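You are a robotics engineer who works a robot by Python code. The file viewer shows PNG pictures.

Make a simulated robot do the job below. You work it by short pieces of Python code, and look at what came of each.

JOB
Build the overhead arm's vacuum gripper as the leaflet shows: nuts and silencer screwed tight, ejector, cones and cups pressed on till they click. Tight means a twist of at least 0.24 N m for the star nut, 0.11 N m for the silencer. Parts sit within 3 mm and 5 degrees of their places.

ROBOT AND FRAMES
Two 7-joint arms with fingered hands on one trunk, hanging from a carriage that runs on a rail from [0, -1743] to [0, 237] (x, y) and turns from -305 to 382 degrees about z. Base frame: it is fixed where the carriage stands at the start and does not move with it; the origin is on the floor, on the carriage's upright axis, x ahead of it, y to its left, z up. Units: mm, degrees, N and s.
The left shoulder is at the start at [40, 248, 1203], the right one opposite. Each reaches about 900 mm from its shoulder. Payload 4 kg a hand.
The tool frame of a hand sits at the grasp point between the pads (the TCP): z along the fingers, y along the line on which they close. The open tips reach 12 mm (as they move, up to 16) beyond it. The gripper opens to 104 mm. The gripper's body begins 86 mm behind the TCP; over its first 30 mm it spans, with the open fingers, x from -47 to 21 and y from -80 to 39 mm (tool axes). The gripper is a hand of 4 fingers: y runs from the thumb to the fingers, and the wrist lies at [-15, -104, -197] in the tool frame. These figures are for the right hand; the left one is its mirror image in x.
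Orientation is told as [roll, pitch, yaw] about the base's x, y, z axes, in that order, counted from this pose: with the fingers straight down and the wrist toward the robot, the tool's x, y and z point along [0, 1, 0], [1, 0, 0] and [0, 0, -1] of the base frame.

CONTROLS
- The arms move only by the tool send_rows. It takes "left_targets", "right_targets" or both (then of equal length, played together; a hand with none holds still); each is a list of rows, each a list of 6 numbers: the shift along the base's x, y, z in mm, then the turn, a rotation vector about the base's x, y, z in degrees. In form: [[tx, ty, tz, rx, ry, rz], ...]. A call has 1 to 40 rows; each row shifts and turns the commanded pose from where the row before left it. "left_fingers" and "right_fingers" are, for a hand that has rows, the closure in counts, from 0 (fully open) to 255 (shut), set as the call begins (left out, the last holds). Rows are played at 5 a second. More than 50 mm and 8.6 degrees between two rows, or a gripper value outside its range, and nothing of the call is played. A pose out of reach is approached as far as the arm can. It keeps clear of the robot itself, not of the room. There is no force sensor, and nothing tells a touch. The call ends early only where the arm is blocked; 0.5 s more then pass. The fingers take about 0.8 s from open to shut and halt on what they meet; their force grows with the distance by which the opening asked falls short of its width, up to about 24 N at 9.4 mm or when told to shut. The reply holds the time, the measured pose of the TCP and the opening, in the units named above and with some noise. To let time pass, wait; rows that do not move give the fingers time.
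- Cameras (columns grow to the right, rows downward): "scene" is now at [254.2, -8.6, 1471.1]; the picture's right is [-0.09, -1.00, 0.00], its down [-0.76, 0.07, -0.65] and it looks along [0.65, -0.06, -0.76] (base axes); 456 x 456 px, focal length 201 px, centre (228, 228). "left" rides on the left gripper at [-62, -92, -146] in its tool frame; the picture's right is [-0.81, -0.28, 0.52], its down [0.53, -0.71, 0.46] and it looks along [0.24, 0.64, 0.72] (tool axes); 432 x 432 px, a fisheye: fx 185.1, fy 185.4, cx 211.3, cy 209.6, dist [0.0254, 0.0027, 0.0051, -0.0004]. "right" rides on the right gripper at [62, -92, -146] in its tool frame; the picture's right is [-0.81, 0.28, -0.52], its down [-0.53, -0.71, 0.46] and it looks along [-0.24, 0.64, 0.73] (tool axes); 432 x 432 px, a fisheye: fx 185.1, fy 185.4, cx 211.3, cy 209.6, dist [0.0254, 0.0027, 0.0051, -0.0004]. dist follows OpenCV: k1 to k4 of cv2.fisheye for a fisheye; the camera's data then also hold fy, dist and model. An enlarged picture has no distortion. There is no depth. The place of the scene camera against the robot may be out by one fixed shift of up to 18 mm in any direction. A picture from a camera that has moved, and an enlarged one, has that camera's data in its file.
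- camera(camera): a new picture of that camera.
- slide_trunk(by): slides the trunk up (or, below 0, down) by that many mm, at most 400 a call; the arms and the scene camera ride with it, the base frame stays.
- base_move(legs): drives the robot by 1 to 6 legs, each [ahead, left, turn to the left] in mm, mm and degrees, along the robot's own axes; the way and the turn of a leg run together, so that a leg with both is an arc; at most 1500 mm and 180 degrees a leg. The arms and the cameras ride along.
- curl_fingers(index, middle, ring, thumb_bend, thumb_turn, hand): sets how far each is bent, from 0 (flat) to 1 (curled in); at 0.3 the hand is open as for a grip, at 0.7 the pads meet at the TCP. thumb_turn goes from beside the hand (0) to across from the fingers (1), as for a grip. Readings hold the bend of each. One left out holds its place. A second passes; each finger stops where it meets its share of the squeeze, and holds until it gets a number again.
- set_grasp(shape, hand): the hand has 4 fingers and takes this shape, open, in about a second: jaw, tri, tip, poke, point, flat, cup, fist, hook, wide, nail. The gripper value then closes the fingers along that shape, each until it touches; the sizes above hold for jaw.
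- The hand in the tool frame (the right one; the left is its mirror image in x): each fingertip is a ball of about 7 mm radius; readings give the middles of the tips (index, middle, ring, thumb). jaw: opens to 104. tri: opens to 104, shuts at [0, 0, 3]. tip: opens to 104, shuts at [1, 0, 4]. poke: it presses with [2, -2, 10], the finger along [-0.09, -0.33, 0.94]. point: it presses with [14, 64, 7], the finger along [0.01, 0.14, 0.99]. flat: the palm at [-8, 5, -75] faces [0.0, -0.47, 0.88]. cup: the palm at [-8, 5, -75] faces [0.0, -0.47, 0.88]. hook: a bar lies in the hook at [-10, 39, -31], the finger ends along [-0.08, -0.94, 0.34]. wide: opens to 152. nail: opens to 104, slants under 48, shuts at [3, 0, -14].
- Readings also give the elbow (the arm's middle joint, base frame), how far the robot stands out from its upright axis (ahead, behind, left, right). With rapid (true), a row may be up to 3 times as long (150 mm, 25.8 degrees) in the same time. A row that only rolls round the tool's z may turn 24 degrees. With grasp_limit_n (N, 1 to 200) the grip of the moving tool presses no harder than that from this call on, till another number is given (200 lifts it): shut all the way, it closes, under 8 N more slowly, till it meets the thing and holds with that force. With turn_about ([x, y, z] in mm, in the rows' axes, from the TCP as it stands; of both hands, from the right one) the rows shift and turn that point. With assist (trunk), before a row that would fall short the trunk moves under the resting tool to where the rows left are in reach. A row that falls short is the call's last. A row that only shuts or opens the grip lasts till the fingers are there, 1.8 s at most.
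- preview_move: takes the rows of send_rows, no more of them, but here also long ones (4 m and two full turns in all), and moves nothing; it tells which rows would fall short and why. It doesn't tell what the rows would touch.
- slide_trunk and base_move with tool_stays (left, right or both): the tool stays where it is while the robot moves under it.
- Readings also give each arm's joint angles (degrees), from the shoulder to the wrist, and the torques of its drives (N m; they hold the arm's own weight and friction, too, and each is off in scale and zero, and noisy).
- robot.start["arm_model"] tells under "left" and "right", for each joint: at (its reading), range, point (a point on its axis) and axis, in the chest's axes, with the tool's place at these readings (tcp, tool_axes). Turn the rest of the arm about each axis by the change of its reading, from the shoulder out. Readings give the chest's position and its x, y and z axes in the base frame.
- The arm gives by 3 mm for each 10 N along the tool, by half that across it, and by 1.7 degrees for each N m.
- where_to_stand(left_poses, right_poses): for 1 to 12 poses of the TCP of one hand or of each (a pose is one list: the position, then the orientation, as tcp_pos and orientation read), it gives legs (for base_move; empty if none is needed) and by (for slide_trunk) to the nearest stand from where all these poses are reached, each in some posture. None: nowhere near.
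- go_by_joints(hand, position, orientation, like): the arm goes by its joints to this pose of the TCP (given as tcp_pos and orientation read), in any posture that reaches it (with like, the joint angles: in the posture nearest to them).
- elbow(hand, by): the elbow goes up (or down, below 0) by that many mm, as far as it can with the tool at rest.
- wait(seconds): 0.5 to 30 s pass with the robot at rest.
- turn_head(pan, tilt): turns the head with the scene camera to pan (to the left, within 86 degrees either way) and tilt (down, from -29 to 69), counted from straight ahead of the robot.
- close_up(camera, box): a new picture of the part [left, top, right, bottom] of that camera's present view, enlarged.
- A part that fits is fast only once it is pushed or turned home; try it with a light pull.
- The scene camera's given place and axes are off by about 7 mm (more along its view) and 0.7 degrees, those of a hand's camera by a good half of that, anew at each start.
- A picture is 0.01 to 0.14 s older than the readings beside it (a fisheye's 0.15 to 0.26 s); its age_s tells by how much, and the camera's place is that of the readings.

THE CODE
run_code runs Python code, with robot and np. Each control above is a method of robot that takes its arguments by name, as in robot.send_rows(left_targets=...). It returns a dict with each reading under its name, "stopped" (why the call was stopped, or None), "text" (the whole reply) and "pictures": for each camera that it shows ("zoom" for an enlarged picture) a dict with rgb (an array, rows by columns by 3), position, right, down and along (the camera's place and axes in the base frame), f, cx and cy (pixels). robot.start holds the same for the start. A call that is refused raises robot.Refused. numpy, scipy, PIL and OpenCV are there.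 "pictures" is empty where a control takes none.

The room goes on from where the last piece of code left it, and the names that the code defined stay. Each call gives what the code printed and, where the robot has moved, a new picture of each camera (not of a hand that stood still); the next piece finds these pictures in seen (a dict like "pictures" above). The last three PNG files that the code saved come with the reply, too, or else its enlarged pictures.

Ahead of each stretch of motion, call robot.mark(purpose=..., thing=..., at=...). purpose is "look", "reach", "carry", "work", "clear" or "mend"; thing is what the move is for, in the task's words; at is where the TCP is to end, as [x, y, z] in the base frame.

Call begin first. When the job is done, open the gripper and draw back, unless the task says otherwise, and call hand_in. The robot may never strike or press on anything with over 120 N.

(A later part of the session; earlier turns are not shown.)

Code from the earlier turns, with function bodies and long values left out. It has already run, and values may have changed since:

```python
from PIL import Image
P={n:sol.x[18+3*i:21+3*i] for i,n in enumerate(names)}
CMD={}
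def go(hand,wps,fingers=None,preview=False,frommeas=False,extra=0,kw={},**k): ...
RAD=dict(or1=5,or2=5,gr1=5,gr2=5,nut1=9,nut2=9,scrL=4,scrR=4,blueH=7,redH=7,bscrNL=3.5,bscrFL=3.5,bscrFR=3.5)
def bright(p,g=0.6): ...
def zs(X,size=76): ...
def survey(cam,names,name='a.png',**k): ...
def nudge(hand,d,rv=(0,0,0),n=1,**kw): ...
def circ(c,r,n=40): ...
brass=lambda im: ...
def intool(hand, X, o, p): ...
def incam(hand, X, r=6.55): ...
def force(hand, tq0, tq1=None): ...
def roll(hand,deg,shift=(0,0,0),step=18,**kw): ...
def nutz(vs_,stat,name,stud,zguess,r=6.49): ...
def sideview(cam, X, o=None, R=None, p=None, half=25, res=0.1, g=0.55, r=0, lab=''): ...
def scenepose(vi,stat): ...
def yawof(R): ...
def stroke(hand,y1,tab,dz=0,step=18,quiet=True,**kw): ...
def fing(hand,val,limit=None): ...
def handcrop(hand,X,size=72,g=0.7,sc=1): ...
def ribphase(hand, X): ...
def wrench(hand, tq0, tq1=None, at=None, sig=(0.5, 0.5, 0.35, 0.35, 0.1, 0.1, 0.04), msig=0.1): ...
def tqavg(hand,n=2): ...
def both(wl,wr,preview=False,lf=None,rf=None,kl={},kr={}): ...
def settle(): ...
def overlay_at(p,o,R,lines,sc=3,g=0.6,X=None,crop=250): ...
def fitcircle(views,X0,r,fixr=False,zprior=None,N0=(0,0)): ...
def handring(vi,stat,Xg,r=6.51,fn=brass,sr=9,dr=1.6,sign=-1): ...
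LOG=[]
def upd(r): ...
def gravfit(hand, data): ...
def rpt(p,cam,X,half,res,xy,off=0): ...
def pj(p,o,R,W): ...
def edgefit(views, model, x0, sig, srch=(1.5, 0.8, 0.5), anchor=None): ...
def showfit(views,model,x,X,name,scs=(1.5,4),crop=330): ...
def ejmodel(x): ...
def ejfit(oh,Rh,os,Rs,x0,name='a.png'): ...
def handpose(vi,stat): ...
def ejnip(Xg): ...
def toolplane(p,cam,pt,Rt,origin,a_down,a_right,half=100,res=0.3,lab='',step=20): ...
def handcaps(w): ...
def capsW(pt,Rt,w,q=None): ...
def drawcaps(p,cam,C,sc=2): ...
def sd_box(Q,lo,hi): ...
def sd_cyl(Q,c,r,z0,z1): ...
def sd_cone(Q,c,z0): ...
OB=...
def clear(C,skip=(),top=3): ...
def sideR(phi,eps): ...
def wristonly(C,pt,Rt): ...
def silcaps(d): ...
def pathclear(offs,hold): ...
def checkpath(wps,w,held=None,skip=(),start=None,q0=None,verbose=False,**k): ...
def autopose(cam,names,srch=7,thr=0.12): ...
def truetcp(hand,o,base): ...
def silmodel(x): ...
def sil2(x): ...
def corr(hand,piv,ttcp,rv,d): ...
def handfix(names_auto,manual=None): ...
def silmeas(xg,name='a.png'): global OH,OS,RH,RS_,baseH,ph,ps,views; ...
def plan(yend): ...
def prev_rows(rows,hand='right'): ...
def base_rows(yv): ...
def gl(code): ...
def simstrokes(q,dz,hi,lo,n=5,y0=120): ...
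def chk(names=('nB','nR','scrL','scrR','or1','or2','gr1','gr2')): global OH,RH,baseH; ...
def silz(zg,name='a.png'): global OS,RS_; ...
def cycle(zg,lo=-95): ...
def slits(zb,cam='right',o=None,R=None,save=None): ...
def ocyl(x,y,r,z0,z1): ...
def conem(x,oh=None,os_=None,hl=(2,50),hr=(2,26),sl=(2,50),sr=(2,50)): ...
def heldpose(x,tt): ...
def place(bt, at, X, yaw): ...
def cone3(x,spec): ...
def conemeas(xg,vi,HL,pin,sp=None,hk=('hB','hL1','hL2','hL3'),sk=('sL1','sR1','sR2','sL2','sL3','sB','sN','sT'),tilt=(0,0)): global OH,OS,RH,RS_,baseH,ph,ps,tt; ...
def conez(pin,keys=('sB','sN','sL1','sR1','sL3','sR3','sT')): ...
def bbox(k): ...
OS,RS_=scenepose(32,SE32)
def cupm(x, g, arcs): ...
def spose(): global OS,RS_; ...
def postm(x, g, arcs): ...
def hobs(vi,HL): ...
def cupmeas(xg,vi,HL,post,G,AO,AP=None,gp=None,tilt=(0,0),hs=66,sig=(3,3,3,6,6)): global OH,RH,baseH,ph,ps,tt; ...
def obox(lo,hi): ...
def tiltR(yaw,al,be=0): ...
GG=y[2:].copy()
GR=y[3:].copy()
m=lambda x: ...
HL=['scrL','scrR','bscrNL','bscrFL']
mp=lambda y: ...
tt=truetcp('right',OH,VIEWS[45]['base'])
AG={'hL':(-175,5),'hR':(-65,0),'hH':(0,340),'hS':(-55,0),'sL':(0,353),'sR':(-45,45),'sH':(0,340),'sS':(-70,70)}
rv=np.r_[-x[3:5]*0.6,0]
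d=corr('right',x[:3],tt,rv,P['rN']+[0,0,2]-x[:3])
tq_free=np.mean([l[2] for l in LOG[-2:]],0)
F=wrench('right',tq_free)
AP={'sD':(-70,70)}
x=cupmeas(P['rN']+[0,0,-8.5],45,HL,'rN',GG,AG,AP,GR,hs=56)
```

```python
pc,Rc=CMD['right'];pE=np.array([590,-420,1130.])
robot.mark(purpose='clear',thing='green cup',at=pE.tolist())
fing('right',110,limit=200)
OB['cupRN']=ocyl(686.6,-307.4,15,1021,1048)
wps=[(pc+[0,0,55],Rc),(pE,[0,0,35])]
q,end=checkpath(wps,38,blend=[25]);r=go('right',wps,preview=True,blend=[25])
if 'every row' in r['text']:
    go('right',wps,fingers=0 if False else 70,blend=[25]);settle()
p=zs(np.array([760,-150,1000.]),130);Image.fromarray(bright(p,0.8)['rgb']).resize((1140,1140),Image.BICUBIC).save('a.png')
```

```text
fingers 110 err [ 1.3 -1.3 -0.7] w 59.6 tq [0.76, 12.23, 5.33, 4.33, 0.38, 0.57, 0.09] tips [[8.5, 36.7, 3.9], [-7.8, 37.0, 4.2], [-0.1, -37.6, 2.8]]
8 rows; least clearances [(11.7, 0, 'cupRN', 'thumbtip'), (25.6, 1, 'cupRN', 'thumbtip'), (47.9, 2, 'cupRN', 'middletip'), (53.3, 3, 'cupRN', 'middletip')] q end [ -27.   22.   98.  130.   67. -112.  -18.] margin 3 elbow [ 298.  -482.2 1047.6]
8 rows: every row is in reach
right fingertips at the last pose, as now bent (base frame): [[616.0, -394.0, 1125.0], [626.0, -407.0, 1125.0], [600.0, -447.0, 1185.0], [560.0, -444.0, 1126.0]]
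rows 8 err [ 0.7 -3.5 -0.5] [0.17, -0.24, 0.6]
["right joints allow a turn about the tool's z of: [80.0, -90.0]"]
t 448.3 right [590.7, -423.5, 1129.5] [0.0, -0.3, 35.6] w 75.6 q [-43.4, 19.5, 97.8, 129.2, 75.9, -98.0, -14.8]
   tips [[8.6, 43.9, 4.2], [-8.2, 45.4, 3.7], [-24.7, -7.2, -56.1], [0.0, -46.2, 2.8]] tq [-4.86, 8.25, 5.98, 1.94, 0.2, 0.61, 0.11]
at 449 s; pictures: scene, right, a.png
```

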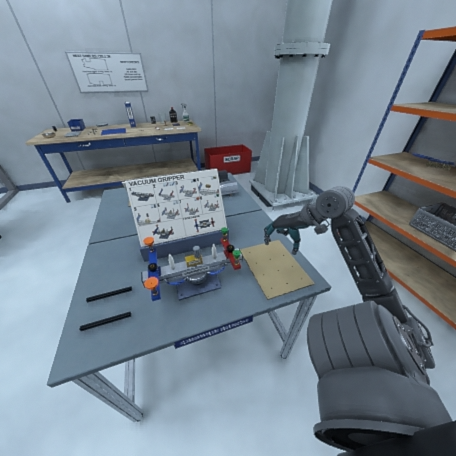

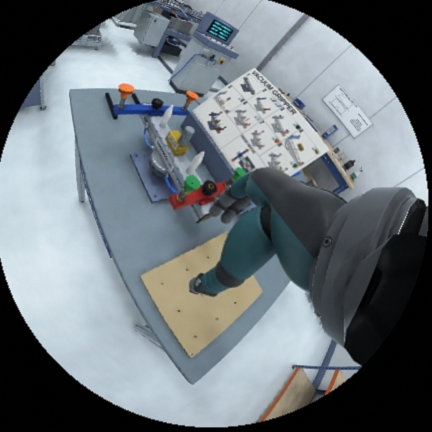

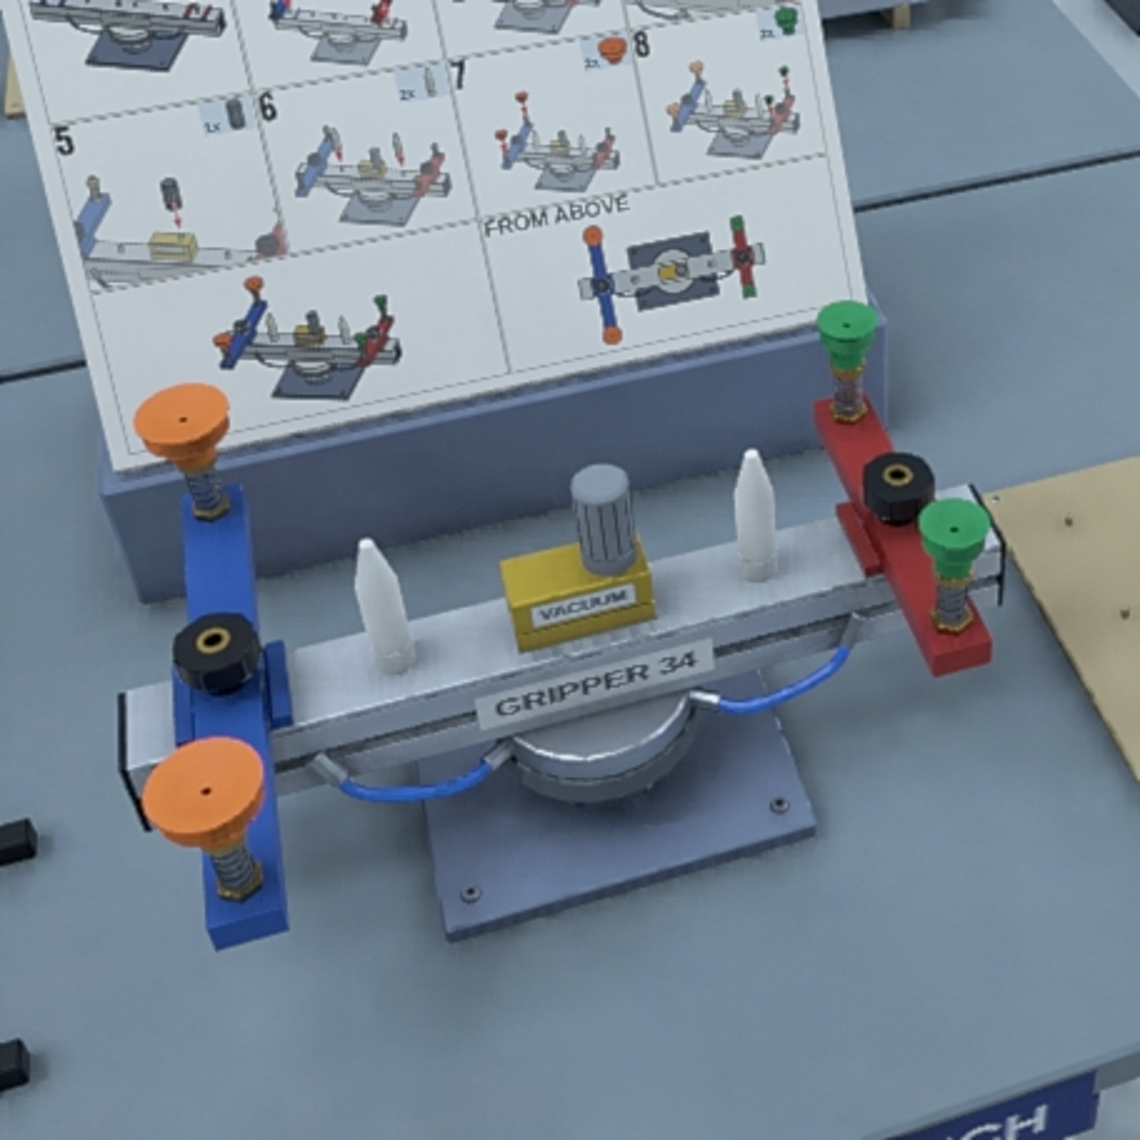

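```python
for k,n in(('cBF','bF2'),('cBN','bN2'),('cRF','rF'),('cRN','rN')): P[k]=np.r_[P[n][:2],P[n][2]-9.3+21.85];RAD[k]=5
names=['cBF','cBN','cRF','cRN','tipL','tipR','silT','nB','nR','scrL','scrR']
v1=survey('scene',names,'a.png',cols=6,srch=3);v2=survey('right',names,'b.png',cols=6,srch=3)
spose()
ps=zs(np.array([760,-153,1000.]),40)
box=[np.linspace(a,b,14) for a,b in(([745,-185,1001.5],[745,-121,1001.5]),([745,-185,969.6],[745,-121,969.6]),([775,-121,1001.5],[745,-121,1001.5]),([775,-185,1001.5],[745,-185,1001.5]))]
Image.fromarray(overlay_at(ps,OS,RS_,box+[circ([760.1,-168.9,1002],12.45),circ([760.1,-168.9,1047.1],12.45)],2,0.7,np.array([760,-153,1005.]),400)).save('c.png')
```

```text
view 46 scene ['cBF', 'cBN', 'cRF', 'cRN', 'tipL', 'tipR', 'silT', 'nB', 'nR', 'scrL', 'scrR']
view 47 right ['cBF', 'cBN', 'cRF', 'cRN', 'tipL', 'tipR', 'silT', 'nB', 'nR', 'scrL', 'scrR']
scene [-0.01, -0.01, -0.04, -0.01, 0.01, 0.01] ['nB', 'scrL', 'scrR']
at 449 s; pictures: a.png, b.png, c.png
```

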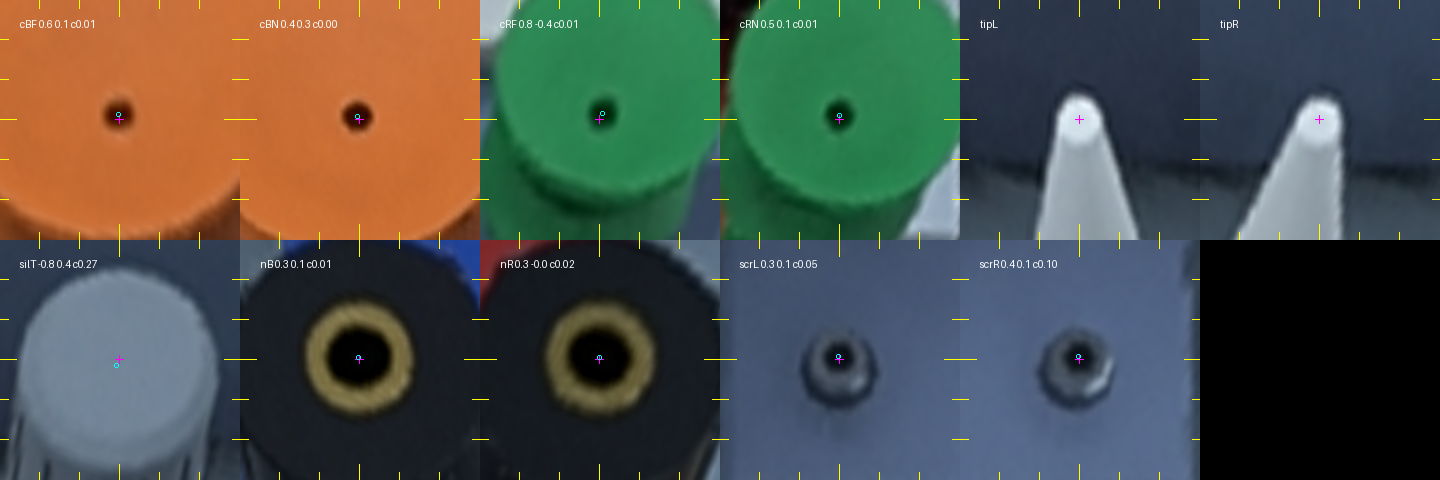

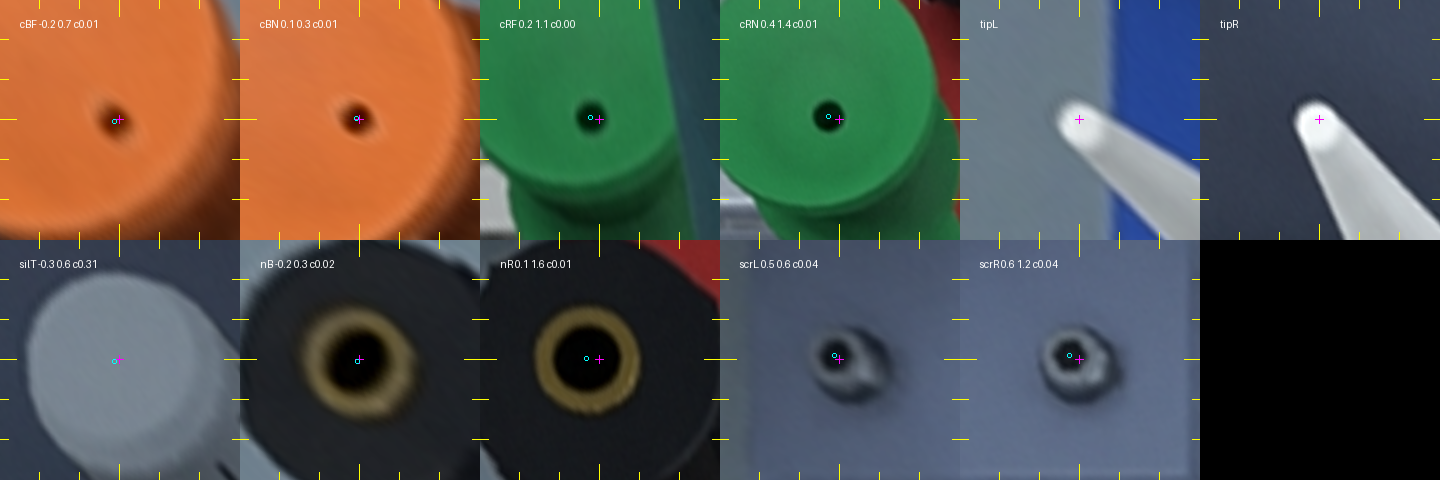

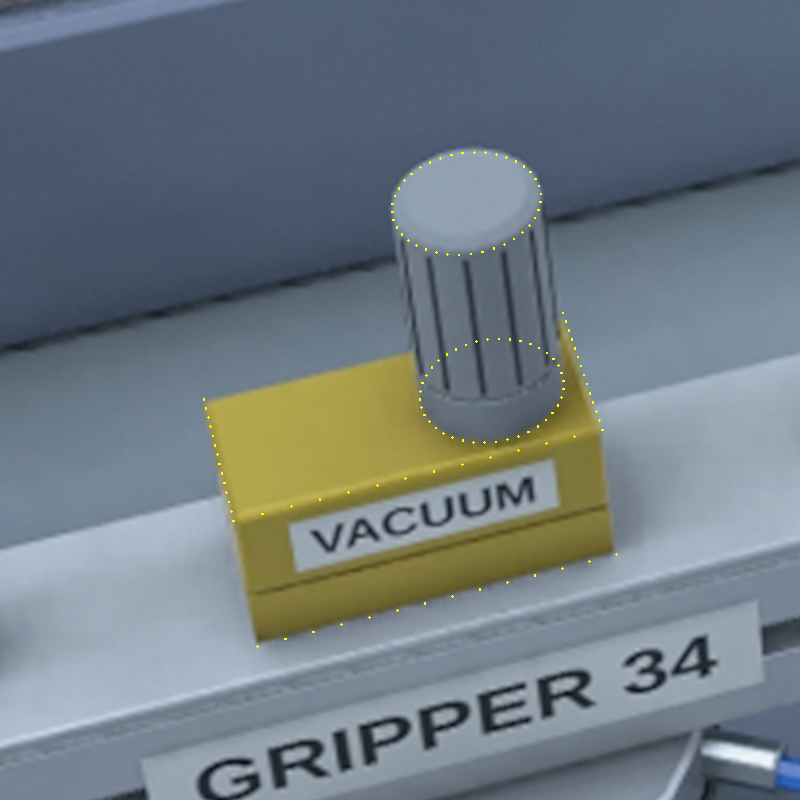

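Request:
hand_in()

```text
Handed in.
```

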